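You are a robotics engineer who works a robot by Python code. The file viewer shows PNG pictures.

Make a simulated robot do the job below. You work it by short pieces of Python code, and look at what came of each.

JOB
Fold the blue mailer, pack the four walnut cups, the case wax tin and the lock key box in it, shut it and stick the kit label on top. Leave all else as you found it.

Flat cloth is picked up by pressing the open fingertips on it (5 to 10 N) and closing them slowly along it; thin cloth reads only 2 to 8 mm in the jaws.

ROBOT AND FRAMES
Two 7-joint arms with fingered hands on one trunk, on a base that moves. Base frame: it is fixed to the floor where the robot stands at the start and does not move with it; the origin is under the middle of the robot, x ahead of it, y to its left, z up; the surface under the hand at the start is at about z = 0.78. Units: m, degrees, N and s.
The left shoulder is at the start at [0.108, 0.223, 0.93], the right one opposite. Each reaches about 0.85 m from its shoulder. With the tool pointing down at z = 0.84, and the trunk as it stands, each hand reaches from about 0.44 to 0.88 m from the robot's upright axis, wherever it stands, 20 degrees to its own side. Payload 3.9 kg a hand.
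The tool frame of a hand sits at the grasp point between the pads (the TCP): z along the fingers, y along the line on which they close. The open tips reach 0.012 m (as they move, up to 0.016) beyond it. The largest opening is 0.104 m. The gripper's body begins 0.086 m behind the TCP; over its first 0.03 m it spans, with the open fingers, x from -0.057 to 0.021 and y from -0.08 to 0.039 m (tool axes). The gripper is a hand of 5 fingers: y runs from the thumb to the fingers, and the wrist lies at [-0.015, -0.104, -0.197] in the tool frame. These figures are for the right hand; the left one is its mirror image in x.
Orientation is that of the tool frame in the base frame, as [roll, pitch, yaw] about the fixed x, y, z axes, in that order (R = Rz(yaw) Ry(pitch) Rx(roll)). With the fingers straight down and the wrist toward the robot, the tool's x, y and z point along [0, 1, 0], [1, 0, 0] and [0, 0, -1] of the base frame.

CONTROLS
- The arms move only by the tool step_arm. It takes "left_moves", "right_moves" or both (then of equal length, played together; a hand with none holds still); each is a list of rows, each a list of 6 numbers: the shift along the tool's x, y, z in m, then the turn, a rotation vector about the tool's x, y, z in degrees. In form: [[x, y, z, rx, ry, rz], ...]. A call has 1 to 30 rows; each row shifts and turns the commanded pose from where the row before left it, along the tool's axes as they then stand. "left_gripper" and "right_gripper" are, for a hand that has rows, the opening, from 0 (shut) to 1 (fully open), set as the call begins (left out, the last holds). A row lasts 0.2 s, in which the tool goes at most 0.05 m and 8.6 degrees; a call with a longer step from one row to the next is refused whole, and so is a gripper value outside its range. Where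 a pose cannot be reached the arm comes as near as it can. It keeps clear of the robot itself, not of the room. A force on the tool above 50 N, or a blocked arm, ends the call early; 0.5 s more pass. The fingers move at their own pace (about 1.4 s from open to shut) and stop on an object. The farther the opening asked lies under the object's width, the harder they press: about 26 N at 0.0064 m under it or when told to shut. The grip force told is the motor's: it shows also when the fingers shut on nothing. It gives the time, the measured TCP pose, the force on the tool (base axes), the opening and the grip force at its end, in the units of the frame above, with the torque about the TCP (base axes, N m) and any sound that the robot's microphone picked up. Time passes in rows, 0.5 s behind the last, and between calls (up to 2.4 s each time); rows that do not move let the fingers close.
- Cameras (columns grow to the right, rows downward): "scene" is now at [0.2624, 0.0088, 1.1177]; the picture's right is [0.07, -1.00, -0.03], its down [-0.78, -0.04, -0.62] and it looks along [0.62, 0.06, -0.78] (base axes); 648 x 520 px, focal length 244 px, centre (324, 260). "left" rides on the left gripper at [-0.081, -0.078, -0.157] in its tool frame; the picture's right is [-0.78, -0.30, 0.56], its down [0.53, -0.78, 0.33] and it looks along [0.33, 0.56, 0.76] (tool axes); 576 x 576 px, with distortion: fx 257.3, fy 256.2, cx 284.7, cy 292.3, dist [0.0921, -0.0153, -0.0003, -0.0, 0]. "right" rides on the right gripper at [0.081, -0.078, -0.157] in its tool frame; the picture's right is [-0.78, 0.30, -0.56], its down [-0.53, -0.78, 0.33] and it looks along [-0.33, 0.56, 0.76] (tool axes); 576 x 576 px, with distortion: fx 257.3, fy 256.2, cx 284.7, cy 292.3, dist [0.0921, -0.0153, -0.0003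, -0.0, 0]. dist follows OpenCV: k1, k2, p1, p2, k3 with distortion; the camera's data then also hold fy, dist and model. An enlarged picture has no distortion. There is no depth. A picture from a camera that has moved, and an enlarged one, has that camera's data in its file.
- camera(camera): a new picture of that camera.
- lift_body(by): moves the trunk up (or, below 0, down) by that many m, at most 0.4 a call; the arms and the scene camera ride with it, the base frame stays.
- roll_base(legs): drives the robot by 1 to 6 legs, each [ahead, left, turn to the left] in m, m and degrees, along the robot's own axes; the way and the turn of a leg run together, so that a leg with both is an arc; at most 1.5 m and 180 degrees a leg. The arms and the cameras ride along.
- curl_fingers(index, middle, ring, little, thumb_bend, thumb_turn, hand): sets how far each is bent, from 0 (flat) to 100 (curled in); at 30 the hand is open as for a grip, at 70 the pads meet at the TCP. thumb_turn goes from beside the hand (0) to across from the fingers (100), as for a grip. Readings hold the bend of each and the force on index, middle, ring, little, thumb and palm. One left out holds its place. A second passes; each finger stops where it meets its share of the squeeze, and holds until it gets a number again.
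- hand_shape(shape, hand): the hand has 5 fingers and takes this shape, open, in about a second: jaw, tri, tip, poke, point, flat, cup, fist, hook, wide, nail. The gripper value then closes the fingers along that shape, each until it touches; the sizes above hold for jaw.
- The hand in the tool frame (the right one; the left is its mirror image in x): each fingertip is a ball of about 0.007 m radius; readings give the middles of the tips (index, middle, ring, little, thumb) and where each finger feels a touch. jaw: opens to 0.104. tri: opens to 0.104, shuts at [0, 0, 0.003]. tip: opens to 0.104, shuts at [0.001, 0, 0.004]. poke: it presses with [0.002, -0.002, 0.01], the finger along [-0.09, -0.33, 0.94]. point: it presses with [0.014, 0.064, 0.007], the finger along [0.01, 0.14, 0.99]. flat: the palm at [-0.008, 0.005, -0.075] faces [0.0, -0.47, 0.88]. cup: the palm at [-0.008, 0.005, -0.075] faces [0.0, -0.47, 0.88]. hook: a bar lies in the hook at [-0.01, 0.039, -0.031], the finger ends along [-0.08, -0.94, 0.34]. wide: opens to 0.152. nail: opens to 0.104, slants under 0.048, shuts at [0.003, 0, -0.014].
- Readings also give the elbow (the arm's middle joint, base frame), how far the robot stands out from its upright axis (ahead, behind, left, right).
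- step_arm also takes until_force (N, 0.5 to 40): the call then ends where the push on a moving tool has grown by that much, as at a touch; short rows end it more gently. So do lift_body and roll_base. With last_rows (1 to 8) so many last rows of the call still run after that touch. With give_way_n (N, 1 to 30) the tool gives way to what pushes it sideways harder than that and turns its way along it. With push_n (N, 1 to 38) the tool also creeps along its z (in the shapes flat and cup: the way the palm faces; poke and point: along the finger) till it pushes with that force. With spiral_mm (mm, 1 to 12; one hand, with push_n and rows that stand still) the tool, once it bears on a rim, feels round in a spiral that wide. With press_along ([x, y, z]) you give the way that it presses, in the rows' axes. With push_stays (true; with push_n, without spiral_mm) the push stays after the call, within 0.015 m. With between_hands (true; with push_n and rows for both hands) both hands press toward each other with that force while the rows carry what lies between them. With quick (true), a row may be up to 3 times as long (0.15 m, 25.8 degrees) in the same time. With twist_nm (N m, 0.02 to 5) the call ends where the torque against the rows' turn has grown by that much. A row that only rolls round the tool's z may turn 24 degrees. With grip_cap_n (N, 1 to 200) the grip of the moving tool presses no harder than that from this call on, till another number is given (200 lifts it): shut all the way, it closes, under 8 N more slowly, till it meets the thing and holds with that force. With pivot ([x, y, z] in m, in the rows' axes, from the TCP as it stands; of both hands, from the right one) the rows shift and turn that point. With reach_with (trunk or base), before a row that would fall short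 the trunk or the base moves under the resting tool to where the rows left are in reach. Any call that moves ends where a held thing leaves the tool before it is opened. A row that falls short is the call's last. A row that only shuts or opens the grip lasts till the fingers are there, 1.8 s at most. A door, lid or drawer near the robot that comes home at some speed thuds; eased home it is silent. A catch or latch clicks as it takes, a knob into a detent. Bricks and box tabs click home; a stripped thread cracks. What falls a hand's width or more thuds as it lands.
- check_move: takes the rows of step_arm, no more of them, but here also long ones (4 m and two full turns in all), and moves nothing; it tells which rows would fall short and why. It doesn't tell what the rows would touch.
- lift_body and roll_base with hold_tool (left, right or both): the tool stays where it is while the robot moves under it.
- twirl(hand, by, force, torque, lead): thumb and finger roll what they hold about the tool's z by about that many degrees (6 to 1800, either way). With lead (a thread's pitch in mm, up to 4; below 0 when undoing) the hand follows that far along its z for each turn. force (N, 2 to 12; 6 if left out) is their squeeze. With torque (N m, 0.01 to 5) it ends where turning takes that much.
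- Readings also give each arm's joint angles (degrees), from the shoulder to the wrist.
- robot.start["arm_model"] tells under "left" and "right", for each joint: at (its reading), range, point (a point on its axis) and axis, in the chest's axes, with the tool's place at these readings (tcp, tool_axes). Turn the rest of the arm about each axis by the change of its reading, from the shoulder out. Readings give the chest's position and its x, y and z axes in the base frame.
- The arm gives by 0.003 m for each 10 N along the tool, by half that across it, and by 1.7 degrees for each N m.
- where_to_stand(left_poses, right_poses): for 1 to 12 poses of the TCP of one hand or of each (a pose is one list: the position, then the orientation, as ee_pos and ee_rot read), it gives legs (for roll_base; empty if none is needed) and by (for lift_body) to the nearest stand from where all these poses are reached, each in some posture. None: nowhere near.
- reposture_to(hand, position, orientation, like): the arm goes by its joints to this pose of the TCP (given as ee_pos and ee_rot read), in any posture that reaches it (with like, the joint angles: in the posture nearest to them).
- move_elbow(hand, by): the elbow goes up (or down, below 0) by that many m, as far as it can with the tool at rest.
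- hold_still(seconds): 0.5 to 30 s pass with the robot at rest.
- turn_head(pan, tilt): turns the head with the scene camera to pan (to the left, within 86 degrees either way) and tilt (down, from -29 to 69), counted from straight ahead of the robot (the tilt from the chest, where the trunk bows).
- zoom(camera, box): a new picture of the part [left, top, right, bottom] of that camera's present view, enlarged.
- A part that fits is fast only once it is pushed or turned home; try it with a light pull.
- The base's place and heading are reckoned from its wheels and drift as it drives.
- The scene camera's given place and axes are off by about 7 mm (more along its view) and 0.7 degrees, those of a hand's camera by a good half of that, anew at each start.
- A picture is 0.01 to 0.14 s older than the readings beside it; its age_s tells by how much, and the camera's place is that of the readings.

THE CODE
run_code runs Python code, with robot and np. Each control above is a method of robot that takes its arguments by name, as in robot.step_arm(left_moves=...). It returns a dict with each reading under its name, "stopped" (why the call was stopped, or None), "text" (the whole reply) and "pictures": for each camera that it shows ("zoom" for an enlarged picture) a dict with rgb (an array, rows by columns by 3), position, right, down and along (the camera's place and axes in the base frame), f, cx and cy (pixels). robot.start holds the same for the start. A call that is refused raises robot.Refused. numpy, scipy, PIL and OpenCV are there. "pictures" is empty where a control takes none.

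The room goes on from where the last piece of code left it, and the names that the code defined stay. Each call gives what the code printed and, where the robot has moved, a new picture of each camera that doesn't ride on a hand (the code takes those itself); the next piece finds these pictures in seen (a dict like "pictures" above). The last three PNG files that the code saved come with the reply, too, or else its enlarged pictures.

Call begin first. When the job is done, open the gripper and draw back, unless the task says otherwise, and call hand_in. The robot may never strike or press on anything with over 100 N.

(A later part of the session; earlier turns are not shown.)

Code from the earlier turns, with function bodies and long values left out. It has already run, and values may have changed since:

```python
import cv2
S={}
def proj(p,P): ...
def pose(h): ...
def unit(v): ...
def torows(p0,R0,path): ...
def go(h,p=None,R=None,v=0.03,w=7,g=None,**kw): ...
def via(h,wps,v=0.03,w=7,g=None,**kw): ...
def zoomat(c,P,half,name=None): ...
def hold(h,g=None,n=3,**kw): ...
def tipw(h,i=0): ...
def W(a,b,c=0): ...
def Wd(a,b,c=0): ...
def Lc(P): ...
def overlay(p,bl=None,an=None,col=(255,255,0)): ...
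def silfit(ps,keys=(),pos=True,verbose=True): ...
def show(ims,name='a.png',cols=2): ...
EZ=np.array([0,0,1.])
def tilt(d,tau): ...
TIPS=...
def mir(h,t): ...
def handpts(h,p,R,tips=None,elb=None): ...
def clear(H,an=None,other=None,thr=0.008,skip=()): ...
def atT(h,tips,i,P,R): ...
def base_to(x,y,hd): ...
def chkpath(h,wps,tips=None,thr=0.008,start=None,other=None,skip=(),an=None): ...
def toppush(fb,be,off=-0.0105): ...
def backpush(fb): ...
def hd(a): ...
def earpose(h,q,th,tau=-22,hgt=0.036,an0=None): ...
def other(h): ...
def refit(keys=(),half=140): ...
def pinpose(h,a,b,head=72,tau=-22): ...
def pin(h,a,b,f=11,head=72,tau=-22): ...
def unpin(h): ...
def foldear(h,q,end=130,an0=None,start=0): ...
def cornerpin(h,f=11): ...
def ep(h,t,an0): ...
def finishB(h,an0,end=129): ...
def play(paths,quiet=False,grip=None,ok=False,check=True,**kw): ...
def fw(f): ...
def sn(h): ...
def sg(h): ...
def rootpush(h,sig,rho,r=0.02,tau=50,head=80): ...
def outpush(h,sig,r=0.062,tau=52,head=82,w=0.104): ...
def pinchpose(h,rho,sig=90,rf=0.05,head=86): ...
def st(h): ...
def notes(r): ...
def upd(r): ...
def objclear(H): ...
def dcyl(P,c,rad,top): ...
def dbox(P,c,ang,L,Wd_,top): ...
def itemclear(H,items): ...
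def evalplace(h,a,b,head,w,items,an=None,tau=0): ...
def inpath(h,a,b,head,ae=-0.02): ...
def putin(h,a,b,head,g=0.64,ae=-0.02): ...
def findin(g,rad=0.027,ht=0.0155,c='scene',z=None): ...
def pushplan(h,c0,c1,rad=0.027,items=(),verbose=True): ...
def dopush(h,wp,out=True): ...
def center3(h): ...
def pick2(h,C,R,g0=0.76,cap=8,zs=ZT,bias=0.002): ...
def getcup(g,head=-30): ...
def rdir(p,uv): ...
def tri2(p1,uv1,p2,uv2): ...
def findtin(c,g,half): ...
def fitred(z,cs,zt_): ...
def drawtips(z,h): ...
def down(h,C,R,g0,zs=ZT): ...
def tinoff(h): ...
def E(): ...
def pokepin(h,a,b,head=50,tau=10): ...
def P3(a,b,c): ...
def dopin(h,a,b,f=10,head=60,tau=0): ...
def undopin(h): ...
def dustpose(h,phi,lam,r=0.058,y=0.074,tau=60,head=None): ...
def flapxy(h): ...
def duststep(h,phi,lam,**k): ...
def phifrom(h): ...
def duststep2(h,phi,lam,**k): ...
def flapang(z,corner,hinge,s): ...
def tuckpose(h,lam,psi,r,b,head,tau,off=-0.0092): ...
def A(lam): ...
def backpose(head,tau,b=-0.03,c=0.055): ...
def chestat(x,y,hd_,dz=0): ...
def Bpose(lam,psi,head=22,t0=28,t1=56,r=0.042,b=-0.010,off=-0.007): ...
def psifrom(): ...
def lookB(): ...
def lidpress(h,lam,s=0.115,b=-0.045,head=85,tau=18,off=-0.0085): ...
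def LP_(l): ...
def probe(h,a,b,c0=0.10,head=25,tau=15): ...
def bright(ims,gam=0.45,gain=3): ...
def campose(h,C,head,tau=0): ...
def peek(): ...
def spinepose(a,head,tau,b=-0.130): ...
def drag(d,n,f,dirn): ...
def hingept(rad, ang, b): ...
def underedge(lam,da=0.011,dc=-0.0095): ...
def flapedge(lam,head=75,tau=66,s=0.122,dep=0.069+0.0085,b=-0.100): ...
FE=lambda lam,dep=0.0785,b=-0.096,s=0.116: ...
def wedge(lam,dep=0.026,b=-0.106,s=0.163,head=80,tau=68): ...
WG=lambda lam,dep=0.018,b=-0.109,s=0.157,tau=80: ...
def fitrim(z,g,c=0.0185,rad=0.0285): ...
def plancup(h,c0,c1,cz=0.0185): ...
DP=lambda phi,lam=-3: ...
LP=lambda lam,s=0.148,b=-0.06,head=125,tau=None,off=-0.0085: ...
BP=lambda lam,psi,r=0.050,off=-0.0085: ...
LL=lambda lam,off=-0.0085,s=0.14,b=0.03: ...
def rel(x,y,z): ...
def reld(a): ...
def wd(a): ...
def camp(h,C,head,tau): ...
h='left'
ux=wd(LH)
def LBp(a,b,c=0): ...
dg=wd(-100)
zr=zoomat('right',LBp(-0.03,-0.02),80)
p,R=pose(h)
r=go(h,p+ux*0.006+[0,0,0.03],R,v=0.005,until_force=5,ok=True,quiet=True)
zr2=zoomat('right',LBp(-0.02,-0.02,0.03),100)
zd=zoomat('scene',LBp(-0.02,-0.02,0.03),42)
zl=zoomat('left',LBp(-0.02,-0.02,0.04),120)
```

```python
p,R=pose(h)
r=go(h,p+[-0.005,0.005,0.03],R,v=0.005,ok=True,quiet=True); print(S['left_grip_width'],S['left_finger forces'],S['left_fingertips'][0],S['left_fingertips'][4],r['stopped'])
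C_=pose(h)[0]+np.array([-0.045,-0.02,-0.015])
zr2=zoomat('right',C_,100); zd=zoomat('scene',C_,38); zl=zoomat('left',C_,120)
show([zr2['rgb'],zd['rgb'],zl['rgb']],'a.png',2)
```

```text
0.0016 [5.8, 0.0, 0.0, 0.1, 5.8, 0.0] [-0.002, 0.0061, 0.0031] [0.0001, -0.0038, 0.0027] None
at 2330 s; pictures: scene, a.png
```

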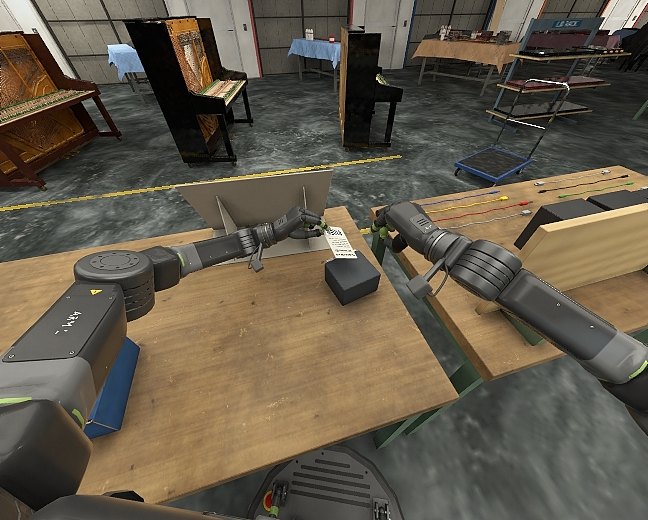

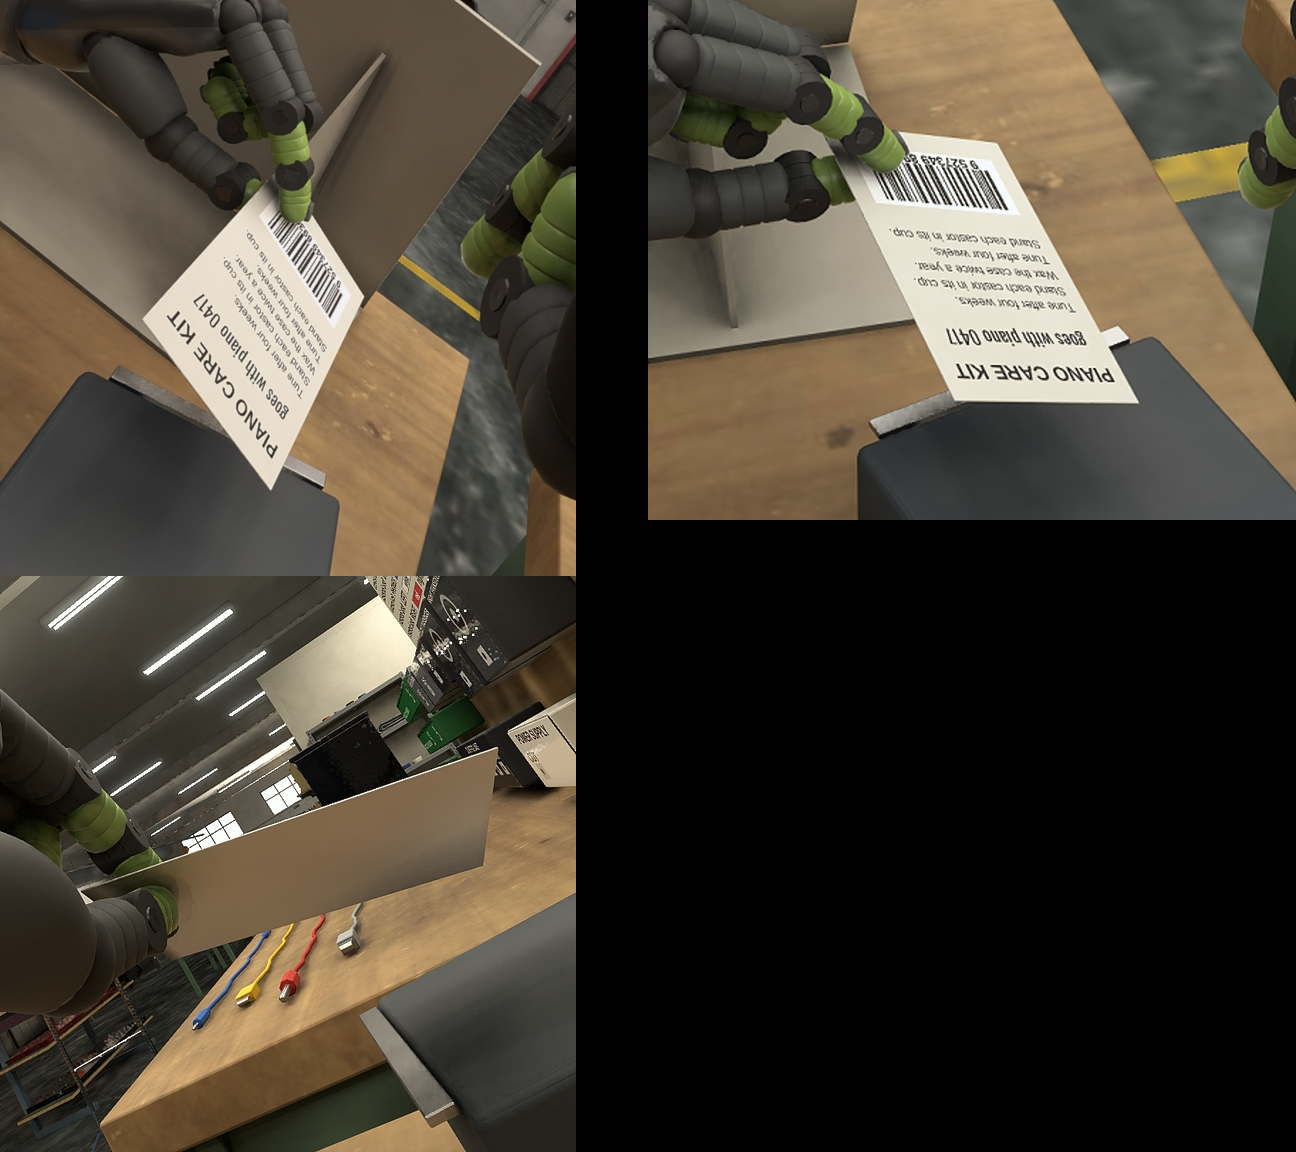

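```python
ob={'farR':((363,293),(997-648,143),None),'nearL':((143,319),(956-648,401),(497,747-576)),'nearR':((272,490),(1138-648,402),(483,866-576))}
p,R=pose('left'); LT={}
for k,(a_,b_,c_) in ob.items():
    P_,e=tri2(zr2,a_,zd,b_); s=f'{k} RS {np.round(P_,4)} {e:.4f} tool {np.round(R.T@(P_-p),4)}'; LT[k]=R.T@(P_+[0.003,0,0.001]-p)
    if c_: P2,e2=tri2(zr2,a_,zl,c_); s+=f' RL {np.round(P2,4)} {e2:.4f} tool {np.round(R.T@(P2-p),4)}'
    print(s)
e1=LT['farR']-LT['nearR']; e2=LT['nearL']-LT['nearR']; n=unit(np.cross(e1,e2)); print(np.linalg.norm(e1),np.linalg.norm(e2),np.degrees(np.arccos(unit(e1)@unit(e2))),'normal tool',n,'world',R@n)
LT['farL']=LT['farR']+e2; print(LT['farL'], 'pinch off plane',(np.array([-0.001,0.001,0.003])-LT['nearR'])@n)
```

```text
farR RS [ 0.7776 -0.2117  0.9092] 0.0018 tool [ 0.0254 -0.0008  0.0592]
nearL RS [ 0.6607 -0.1406  0.9198] 0.0025 tool [-0.1021 -0.0118  0.0096] RL [ 0.6589 -0.1402  0.9206] 0.0015 tool [-0.1039 -0.0111  0.0092]
nearR RS [ 0.6701 -0.2106  0.8818] 0.0028 tool [-0.0806 -0.019   0.0865] RL [ 0.6637 -0.2085  0.8865] 0.0013 tool [-0.0872 -0.0151  0.0838]
0.11096173200025226 0.08018713322227414 90.25324546088457 normal tool [-0.1352847   0.98227275  0.12976246] world [-0.22028724 -0.48721971  0.84503875]
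[ 0.00686459  0.00711796 -0.01862608] pinch off plane -0.0021392944664956025
at 2330 s; pictures: none, as the robot has not moved
```

```python
pL=(rel(0.56,0.24,1.01),tilt(reld(-45),70))
via('left',[(pose('left')[0]+[-0.01,0.03,0.05],pose('left')[1]),pL],v=0.015,w=4,quiet=True); print(S['left_grip_width'],S['left_finger forces'],S['left_elbow'])
za=zoomat('scene',np.array([0.68,-0.18,0.84]),45)
r=upd(robot.roll_base(legs=[[-0.04,0.03,30.]])); print(S['robot x, y, heading'],r['stopped'],S['left_grip_width'])
base_to(0.12,0.256,35.0)
upd(robot.turn_head(pan=0,tilt=46)); print(S['left_grip_width'],S['left_finger forces'],pose('left')[0],pose('right')[0],S['left_elbow'])
z1=zoomat('scene',W(0,0,0.08),110); zl=zoomat('left',pose('left')[0]+pose('left')[1]@np.array([-0.04,0,0.03]),130)
show([za['rgb'],overlay(z1),zl['rgb']],'a.png',2)
```

```text
0.002 [6.0, 0.1, 0.0, 0.1, 5.9, 0.1] [0.5763, 0.4689, 1.0888]
[0.1427, 0.1408, 0.2] None 0.0022
base [0.1218, 0.254, 35.6] None
0.0022 [6.2, 0.0, 0.0, 0.0, 6.3, 0.0] [0.436  0.7774 1.0108] [0.5773 0.5347 1.0221] [-0.0561, 0.7703, 1.0899]
at 2340 s; pictures: scene, a.png
```

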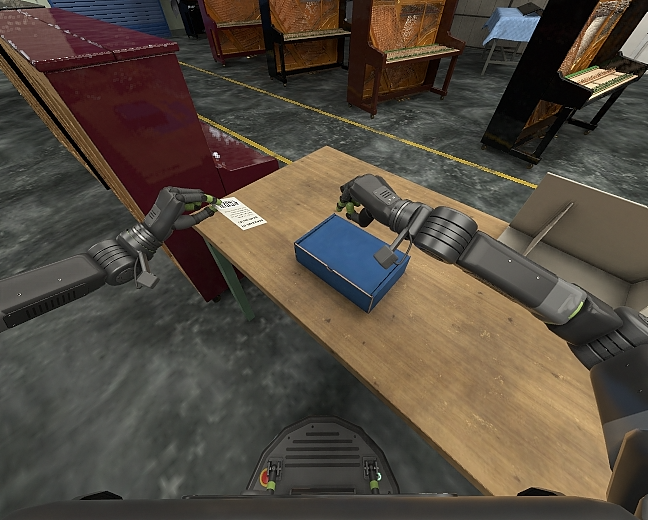

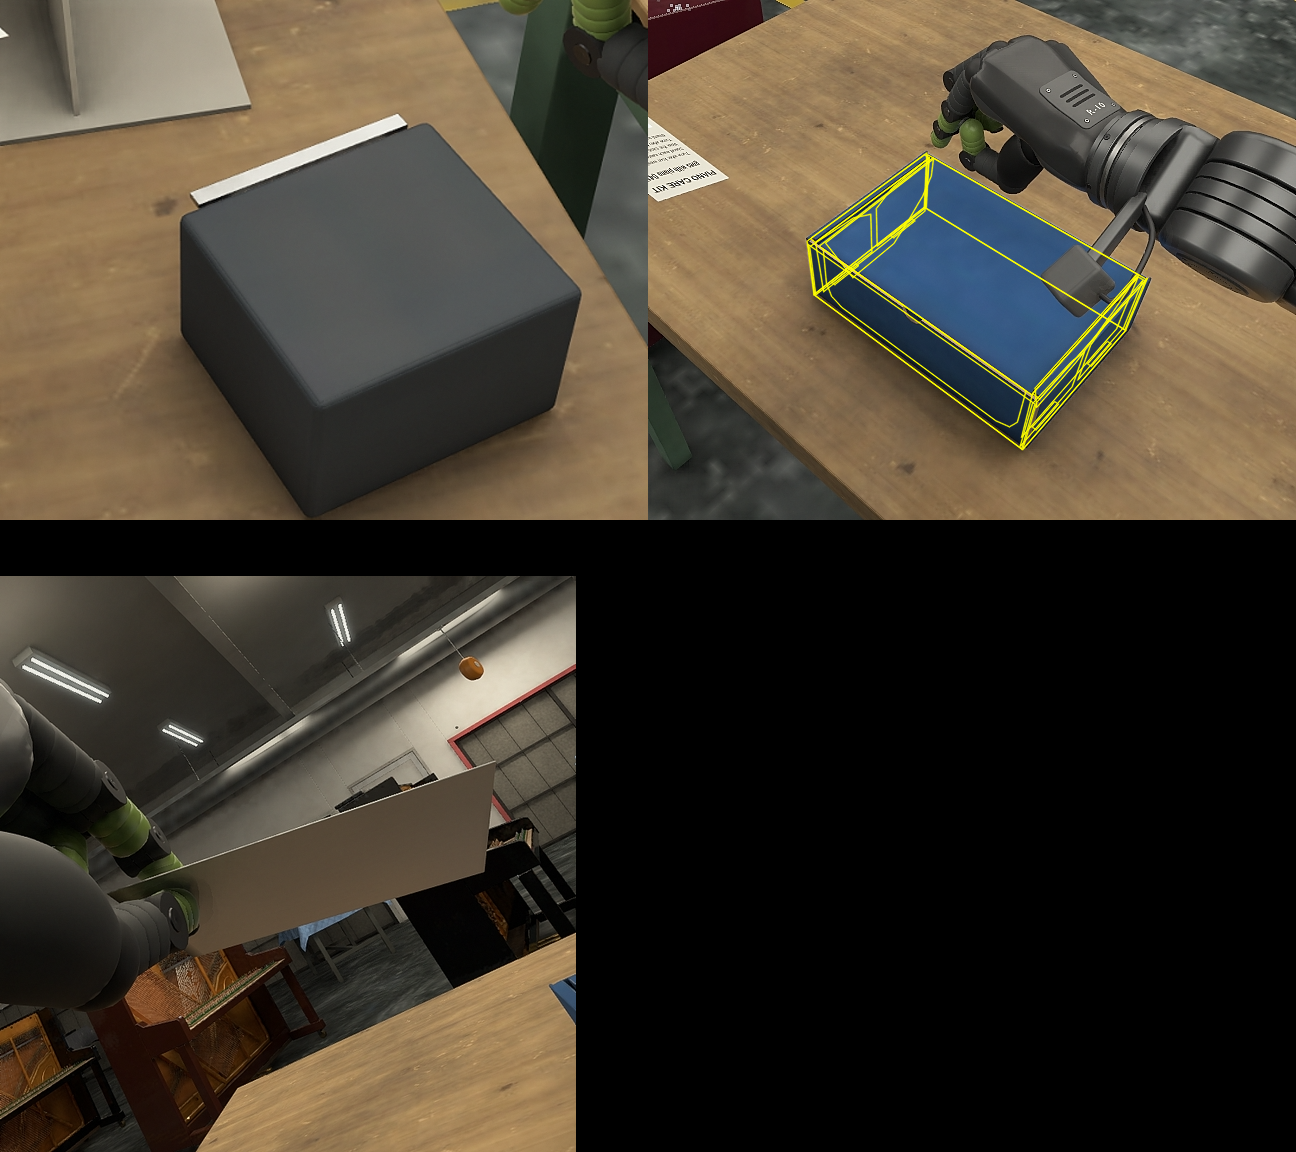

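```python
via('right',[(P3(0.02,-0.12,0.20),tilt(hd(85),45)),(P3(0.02,-0.19,0.15),tilt(hd(85),45))],v=0.03,quiet=True)
z1=zoomat('scene',W(0,0,0.05),85); z2=zoomat('right',P3(0.0,-0.03,0.07),180)
silfit([z1,z2],(),True)
def labframe(LT):
    e1=unit(LT['farR']-LT['nearR']); e2=LT['nearL']-LT['nearR']; e2=unit(e2-e1*(e1@e2)); return np.stack([e1,e2,np.cross(e1,e2)],1),(LT['farR']+LT['nearR'])/2
def labpose(theta,a_low=0.0375,b_mid=0.0,c_low=0.0795):
    Ft,mt=labframe(LT); t=np.radians(theta); A_=Wd(1,0); B_=Wd(0,1)
    Fw=np.stack([B_,-A_*np.cos(t)+EZ*np.sin(t),A_*np.sin(t)+EZ*np.cos(t)],1); R=Fw@Ft.T
    return P3(a_low,b_mid,c_low)-R@mt,R
tipsL=mir('left',np.array(S['left_fingertips']))
for th_ in (20,25,30,35):
    p_,R_=labpose(th_); print(th_,np.round(Lc(p_),4),'wrist',np.round(Lc(p_+R_@np.array([0.015,-0.104,-0.197])),3),'cam',np.round(Lc(p_+R_@np.array([-0.081,-0.078,-0.157])),3),clear(handpts('left',p_,R_,tipsL),None,None,0.015),robot.check_move(left_moves=torows(*pose('left'),[(p_,R_)]))['text'][:90])
show([overlay(z1),overlay(z2)],'a.png',2)
```

```text
O [0.6197 0.5162 0.78  ] th 353.53 {}
20 [-0.0234  0.0428  0.0978] wrist [-0.233  0.089  0.036] cam [-0.208 -0.009  0.073] {'th0/front': -11, 'f2d/front': 15, 'f3k/front': 14, 'f3d/front': 11, 'th1/front': -4, 'f2k/lid': 6, 'th0/lid': -11, 'thd/lid': 1, 'f2d/lid': 15, 'f3k/lid': 1, 'f3d/lid': 13, 'th1/lid': -6, 'th0/tuck': -9, 'f3k/tuck': 9, 'f3d/tuck': 14, 'th1/tuck': -4, 'wrist/table': -10} every row is in reach
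left fingertips at the last pose, as now bent (base frame): [[0.605,
25 [-0.0216  0.0428  0.103 ] wrist [-0.236  0.089  0.06 ] cam [-0.208 -0.009  0.095] {'th0/front': -1, 'th1/front': 5, 'f2k/lid': 14, 'th0/lid': -1, 'thd/lid': 9, 'f3k/lid': 10, 'th1/lid': 4, 'th0/tuck': 1, 'th1/tuck': 6, 'wrist/table': 14} every row is in reach
left fingertips at the last pose, as now bent (base frame): [[0.607,
30 [-0.0193  0.0428  0.1081] wrist [-0.236  0.089  0.084] cam [-0.205 -0.009  0.116] {'th0/front': 10, 'th1/front': 15, 'th0/lid': 10, 'th1/lid': 14, 'th0/tuck': 11} every row is in reach
left fingertips at the last pose, as now bent (base frame): [[0.61, 
35 [-0.0166  0.0428  0.1129] wrist [-0.235  0.089  0.107] cam [-0.201 -0.009  0.137] {} every row is in reach
left fingertips at the last pose, as now bent (base frame): [[0.613,
at 2343 s; pictures: scene, a.png
```

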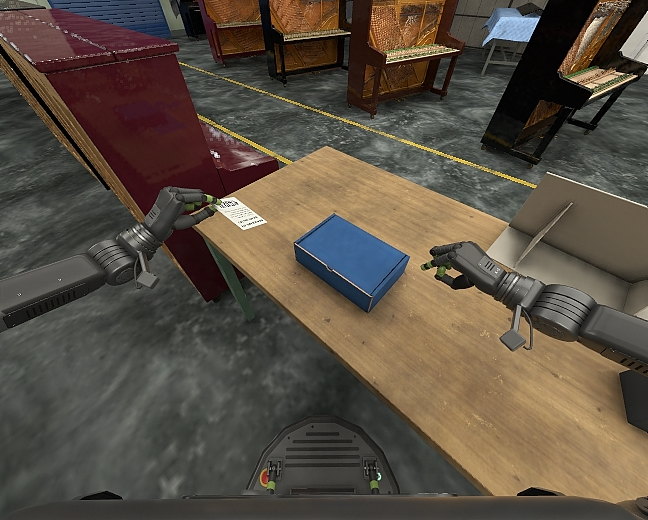

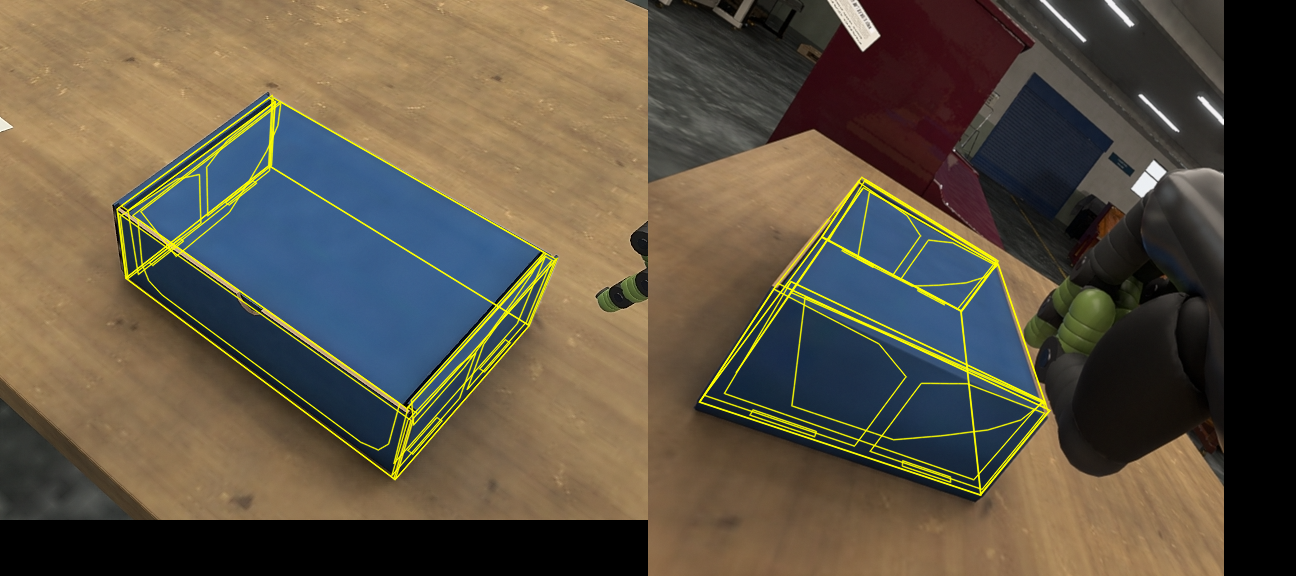

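```python
h='left'
p_,R_=labpose(29)
via(h,[(p_+Wd(-0.03,0.06,0.08),R_),(p_+[0,0,0.025],R_)],v=0.015,w=4,quiet=True); hold(h,None,3); print(S['left_grip_width'],S['left_finger forces'])
C_=P3(0.0,0.0,0.12)
zr2=zoomat('right',C_,75); zd=zoomat('scene',C_,38); zl=zoomat('left',C_,120)
p,R=pose(h); ims=[]
for z in (zr2,zd,zl):
    im=np.ascontiguousarray(z['rgb'].copy()); q=np.array([p+R@LT[k] for k in ('farL','farR','nearR','nearL')])
    for u,v in proj(z,q): cv2.circle(im,(int(u),int(v)),6,(255,0,0),1)
    ims.append(im)
show(ims,'a.png',2)
```

```text
0.0015 [6.0, 0.0, 0.0, 0.0, 6.1, 0.1]
at 2349 s; pictures: scene, a.png
```

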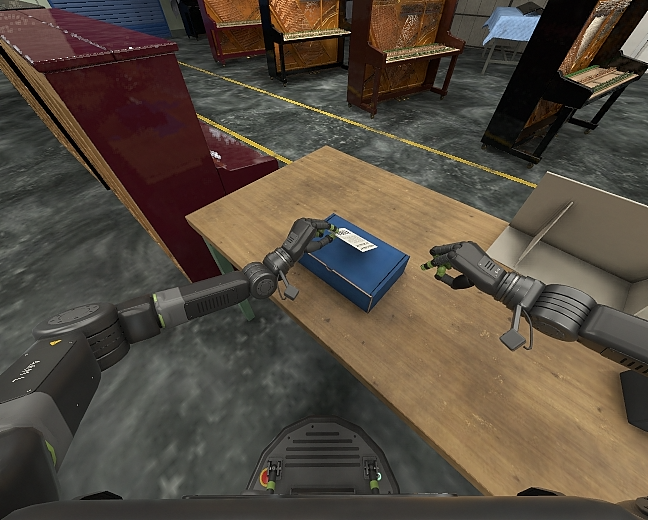

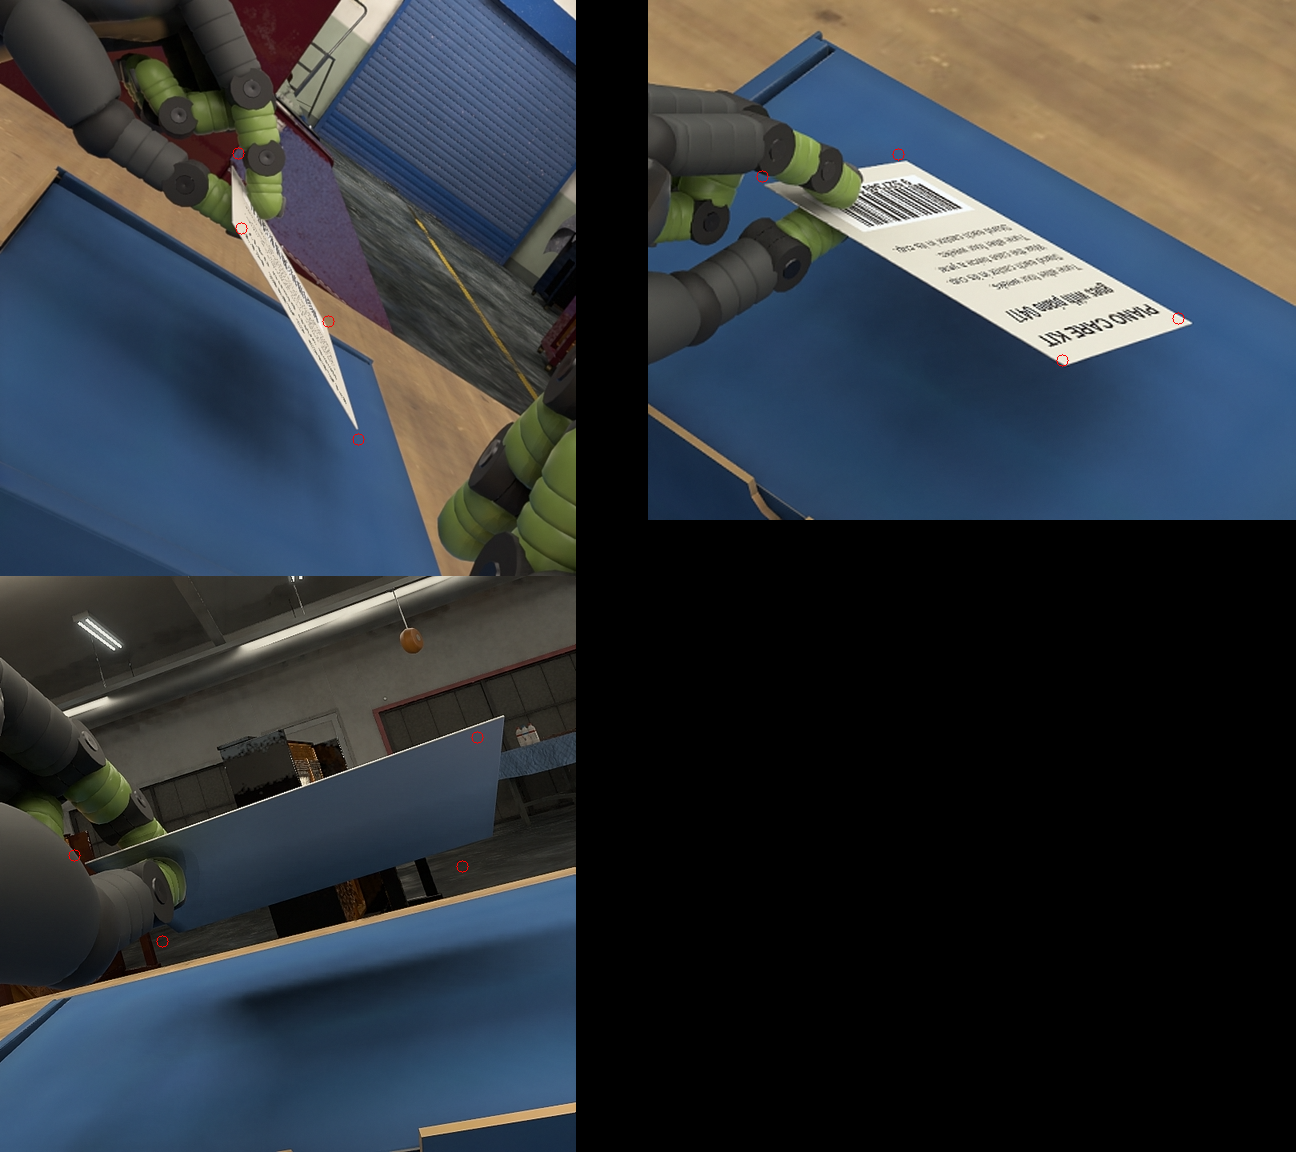

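```python
ob={'farR':((321,323),(909-648,161),(185,930-576)),'nearL':((232,217),(1066-648,366),(503,716-576)),'nearR':((357,429),(1192-648,324),(493,836-576))}
for k,(a_,b_,c_) in ob.items():
    P_,e=tri2(zr2,a_,zd,b_); P2,e2=tri2(zr2,a_,zl,c_); P3_,e3=tri2(zd,b_,zl,c_)
    print(k,'RS',np.round(Lc(P_),4),round(e,4),'RL',np.round(Lc(P2),4),round(e2,4),'SL',np.round(Lc(P3_),4),round(e3,4),'pred',np.round(Lc(p+R@LT[k]),4))
```

```text
farR RS [0.0348 0.0529 0.1035] 0.0031 RL [0.032  0.047  0.1051] 0.0021 SL [0.0337 0.0493 0.1066] 0.0037 pred [0.0372 0.0582 0.1034]
nearL RS [-0.0358 -0.0573  0.1444] 0.0013 RL [-0.0367 -0.0598  0.1447] 0.0004 SL [-0.0367 -0.0588  0.1455] 0.0023 pred [-0.0318 -0.054   0.1418]
nearR RS [ 0.0336 -0.0594  0.108 ] 0.001 RL [ 0.0315 -0.0641  0.11  ] 0.0013 SL [ 0.0299 -0.0623  0.1116] 0.0029 pred [ 0.0382 -0.0528  0.1026]
at 2349 s; pictures: none, as the robot has not moved
```

```python
for k,v in {'farR':(0.0338,0.0505,0.1048),'nearL':(-0.0362,-0.0584,0.1447),'nearR':(0.0322,-0.0613,0.1094)}.items(): LT[k]=R.T@(P3(*v)-p)
LT['farL']=LT['farR']+LT['nearL']-LT['nearR']
p_,R_=labpose(28.5,0.039,0.0,0.080)
print(np.round(Lc(p_),4),clear(handpts('left',p_,R_,tipsL),None,None,0.015))
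via(h,[(p_+[0,0,0.012],R_),(p_+[0,0,0.003],R_)],v=0.004,w=2,quiet=True); hold(h,None,3)
C_=P3(0.02,-0.01,0.09)
zr2=zoomat('right',C_,60); zd=zoomat('scene',C_,38); zl=zoomat('left',C_,100)
show([zr2['rgb'],zd['rgb'],zl['rgb']],'a.png',2); print(pose(h)[0]-p_,S['left_finger forces'])
```

```text
[-0.014   0.0484  0.1071] {'th0/front': 11, 'th0/lid': 9, 'thd/lid': 14, 'th1/lid': 13, 'th0/tuck': 12}
[ 0.00079519 -0.00222921  0.0035886 ] [6.2, 0.0, 0.1, 0.0, 6.2, 0.1]
at 2351 s; pictures: scene, a.png
```

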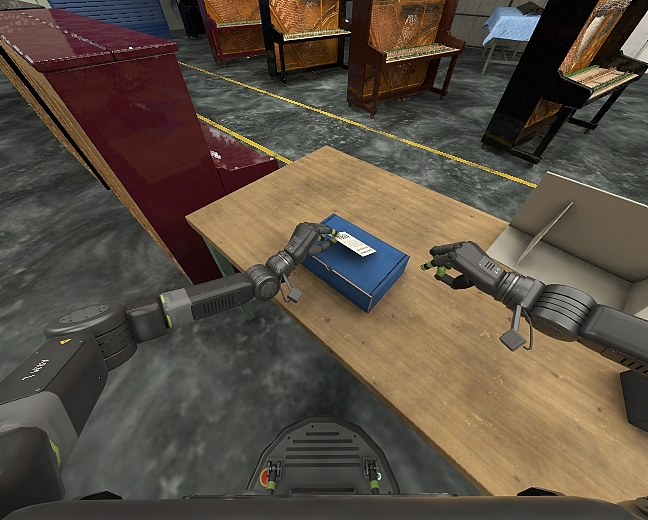

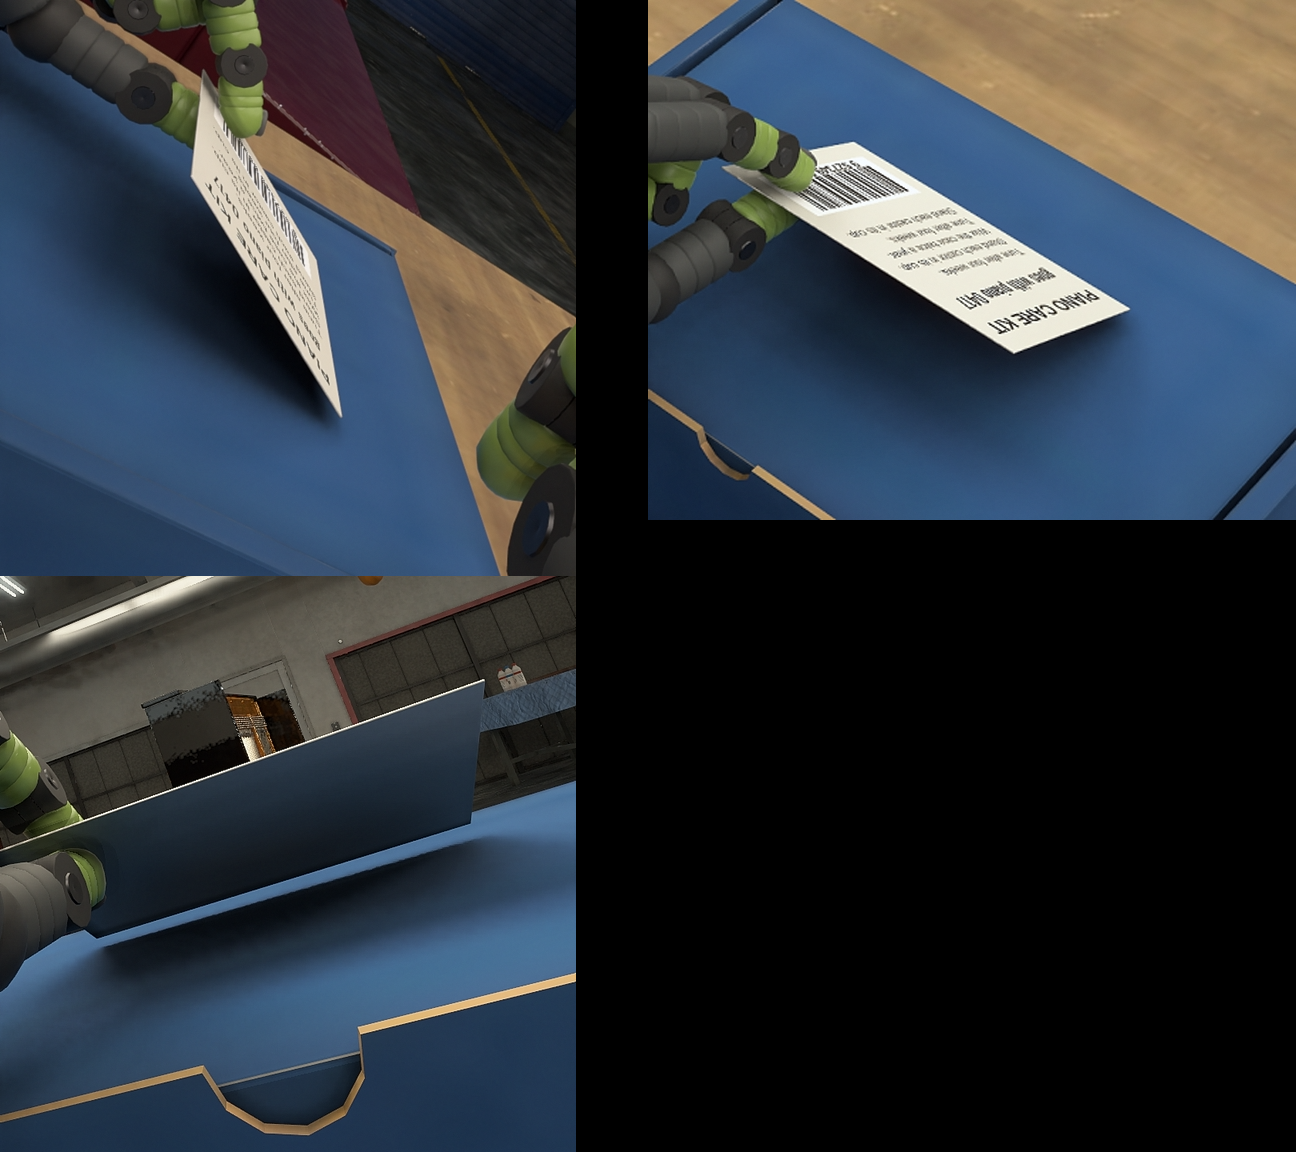

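```python
p,R=pose(h); go(h,p+[0,0,-0.005],R,v=0.002,quiet=True); hold(h,None,3); print(S['left_finger forces'],S['left_wrist_force'],S['left_grip_width'])
zl=zoomat('left',C_,100)
t=np.radians(28); Rp=tilt(hd(105),18)
Pc=P3(0.039-0.011*np.cos(t),-0.008,0.080+0.011*np.sin(t))+0.0075*(Wd(np.sin(t),0,np.cos(t)))
pp=atT('right',TIPS['poke'],0,Pc,Rp)
HL=handpts('left',*pose('left'),tipsL)
wp=[(pp+Wd(0.01,-0.07,0.05),Rp),(pp+Wd(0.002,0,0.03),Rp),(pp+Wd(0.001,0,0.007),Rp)]
print(chkpath('right',wp,tips=TIPS['poke'],thr=0.012,other=HL))
via('right',wp[:2],v=0.025,quiet=True,until_force=3); via('right',wp[2:],v=0.006,quiet=True,until_force=3); st('right')
zr2=zoomat('right',C_,90); zd=zoomat('scene',C_,38); zl2=zoomat('left',C_,100)
show([zl['rgb'],zd['rgb'],zl2['rgb'],zr2['rgb']],'a.png',2)
```

```text
[6.2, 0.1, 0.0, 0.1, 6.2, 0.0] [-0.4, 0.1, 0.1] 0.0015
{'hands': 53, 'f0d/lid': 9}
 thumb [ 0.0343 -0.0211  0.1412] idx [ 0.0337 -0.005   0.1004] mid [ 0.0491 -0.0199  0.1467] w 0.0 [0.0, 0.0, 0.0, 0.0, 0.0, 0.1] [-0.9, 0.6, -0.2] other [-0.2, -0.2, 0.2]
at 2363 s; pictures: scene, a.png
```

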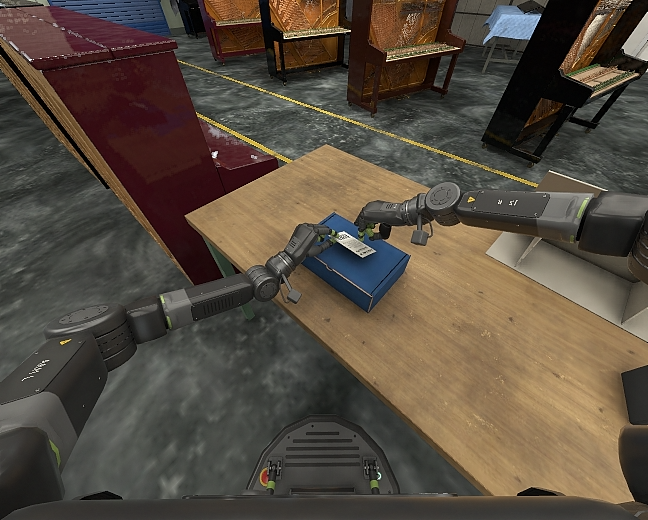

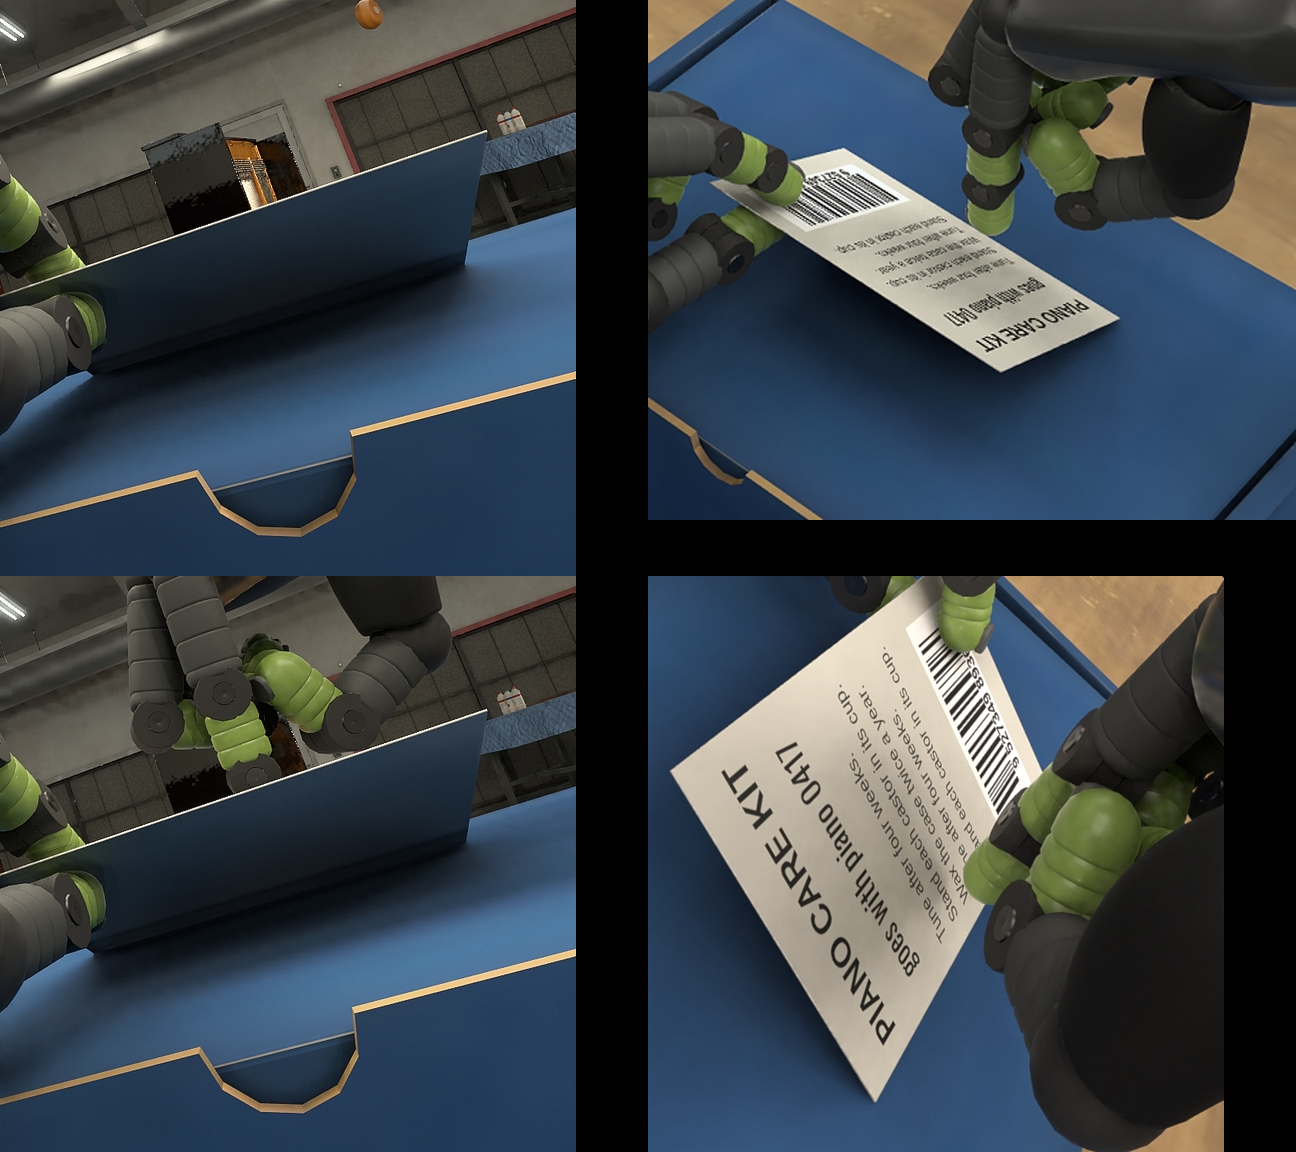

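```python
pr,Rr=pose('right'); go('right',pr+Wd(-0.001,0,-0.005),Rr,v=0.002,quiet=True,until_force=1.5,ok=True); st('right')
hold('right',None,8,push_n=1.5,push_stays=True,press_along=[float(x) for x in Rr.T@-EZ]); st('right'); print(S['left_finger forces'])
zd=zoomat('scene',C_,38)
hold('left',0.10,5); print(S['left_grip_width'],S['left_finger forces'],S['right_finger forces'])
zd2=zoomat('scene',C_,38); zl=zoomat('left',P3(0.0,0.01,0.095),110); zr2=zoomat('right',P3(0.0,0.01,0.095),90)
show([zd['rgb'],zd2['rgb'],zl['rgb'],zr2['rgb']],'a.png',2)
```

```text
thumb [ 0.0353 -0.0228  0.1354] idx [ 0.0346 -0.0067  0.0946] mid [ 0.0501 -0.0216  0.1409] w 0.0 [0.1, 0.1, 0.0, 0.1, 0.0, 0.1] [0.3, -0.3, 0.3] other [0.1, -0.9, -0.1]
 thumb [ 0.0345 -0.0219  0.1348] idx [ 0.0341 -0.0034  0.0938] mid [ 0.0492 -0.0207  0.1403] w 0.0 [1.4, 0.0, 0.0, 0.0, 0.0, 0.0] [0.4, -1.1, 1.7] other [-1.4, -0.3, -0.3]
[6.0, 0.0, 0.0, 0.0, 6.3, 0.0]
0.012 [0.1, 0.1, 0.0, 0.1, 0.3, 0.0] [0.7, 0.0, 0.0, 0.0, 0.1, 0.0]
at 2368 s; pictures: scene, a.png
```

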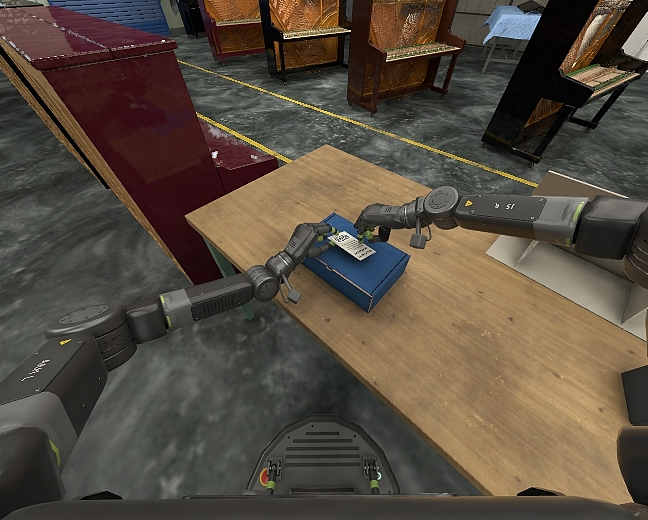

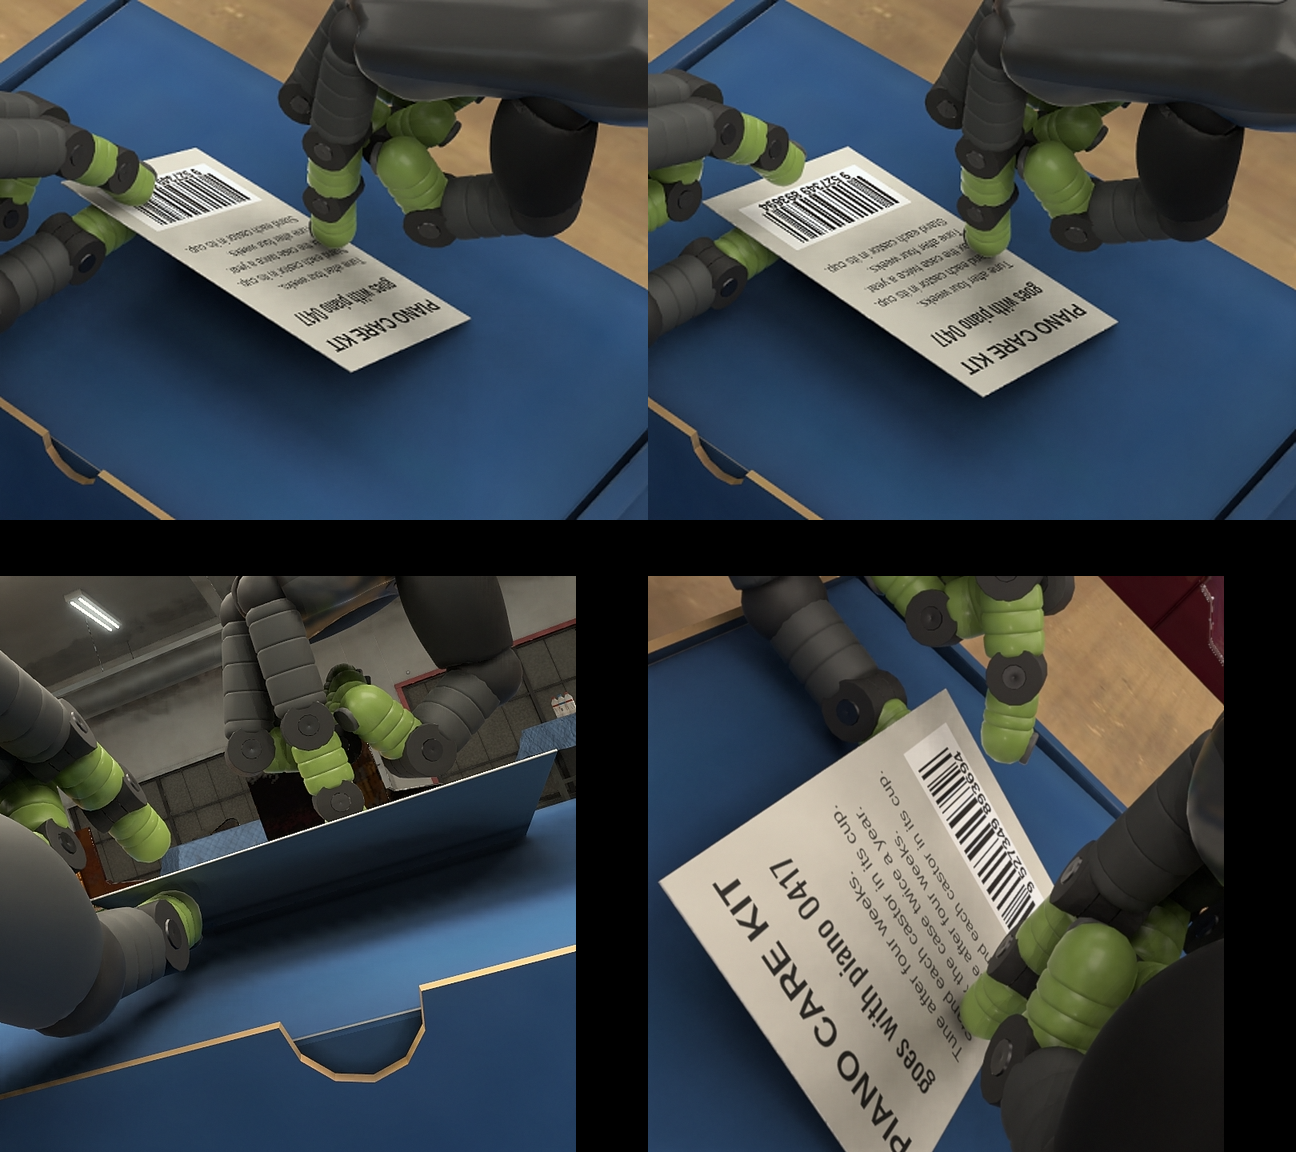

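```python
hold('right',None,5,push_n=2.0,push_stays=True,press_along=[float(x) for x in Rr.T@-EZ]); st('right')
p,R=pose('left'); go('left',p+Wd(-0.014,0.005,0.0),R,v=0.002,quiet=True,ok=True); print(S['left_finger forces'],S['right_finger forces'])
zd=zoomat('scene',C_,38)
go('left',p+Wd(-0.034,0.012,0.001),R,v=0.002,quiet=True,ok=True); print(S['left_finger forces'],S['right_finger forces']); st('right')
zd2=zoomat('scene',C_,42); zl=zoomat('left',P3(0.0,0.01,0.085),110); zr2=zoomat('right',P3(0.0,0.01,0.085),100)
show([zd['rgb'],zd2['rgb'],zl['rgb'],zr2['rgb']],'a.png',2)
```

```text
thumb [ 0.0329 -0.0231  0.1309] idx [ 0.0325 -0.0069  0.0898] mid [ 0.0476 -0.0219  0.1364] w 0.0 [2.6, 0.0, 0.0, 0.0, 0.1, 0.0] [0.7, -0.8, 2.9] other [-0.6, 0.1, -0.2]
[0.0, 0.0, 0.0, 0.1, 0.1, 0.0] [0.5, 0.1, 0.1, 0.1, 0.1, 0.0]
[0.0, 0.1, 0.0, 0.1, 0.1, 0.1] [1.5, 0.0, 0.0, 0.1, 0.1, 0.0]
 thumb [ 0.0339 -0.0224  0.1276] idx [ 0.0331 -0.0068  0.0872] mid [ 0.0487 -0.0212  0.1331] w 0.0 [1.5, 0.0, 0.0, 0.1, 0.1, 0.0] [0.3, 0.4, 0.6] other [-0.1, -0.6, -0.3]
at 2374 s; pictures: scene, a.png
```

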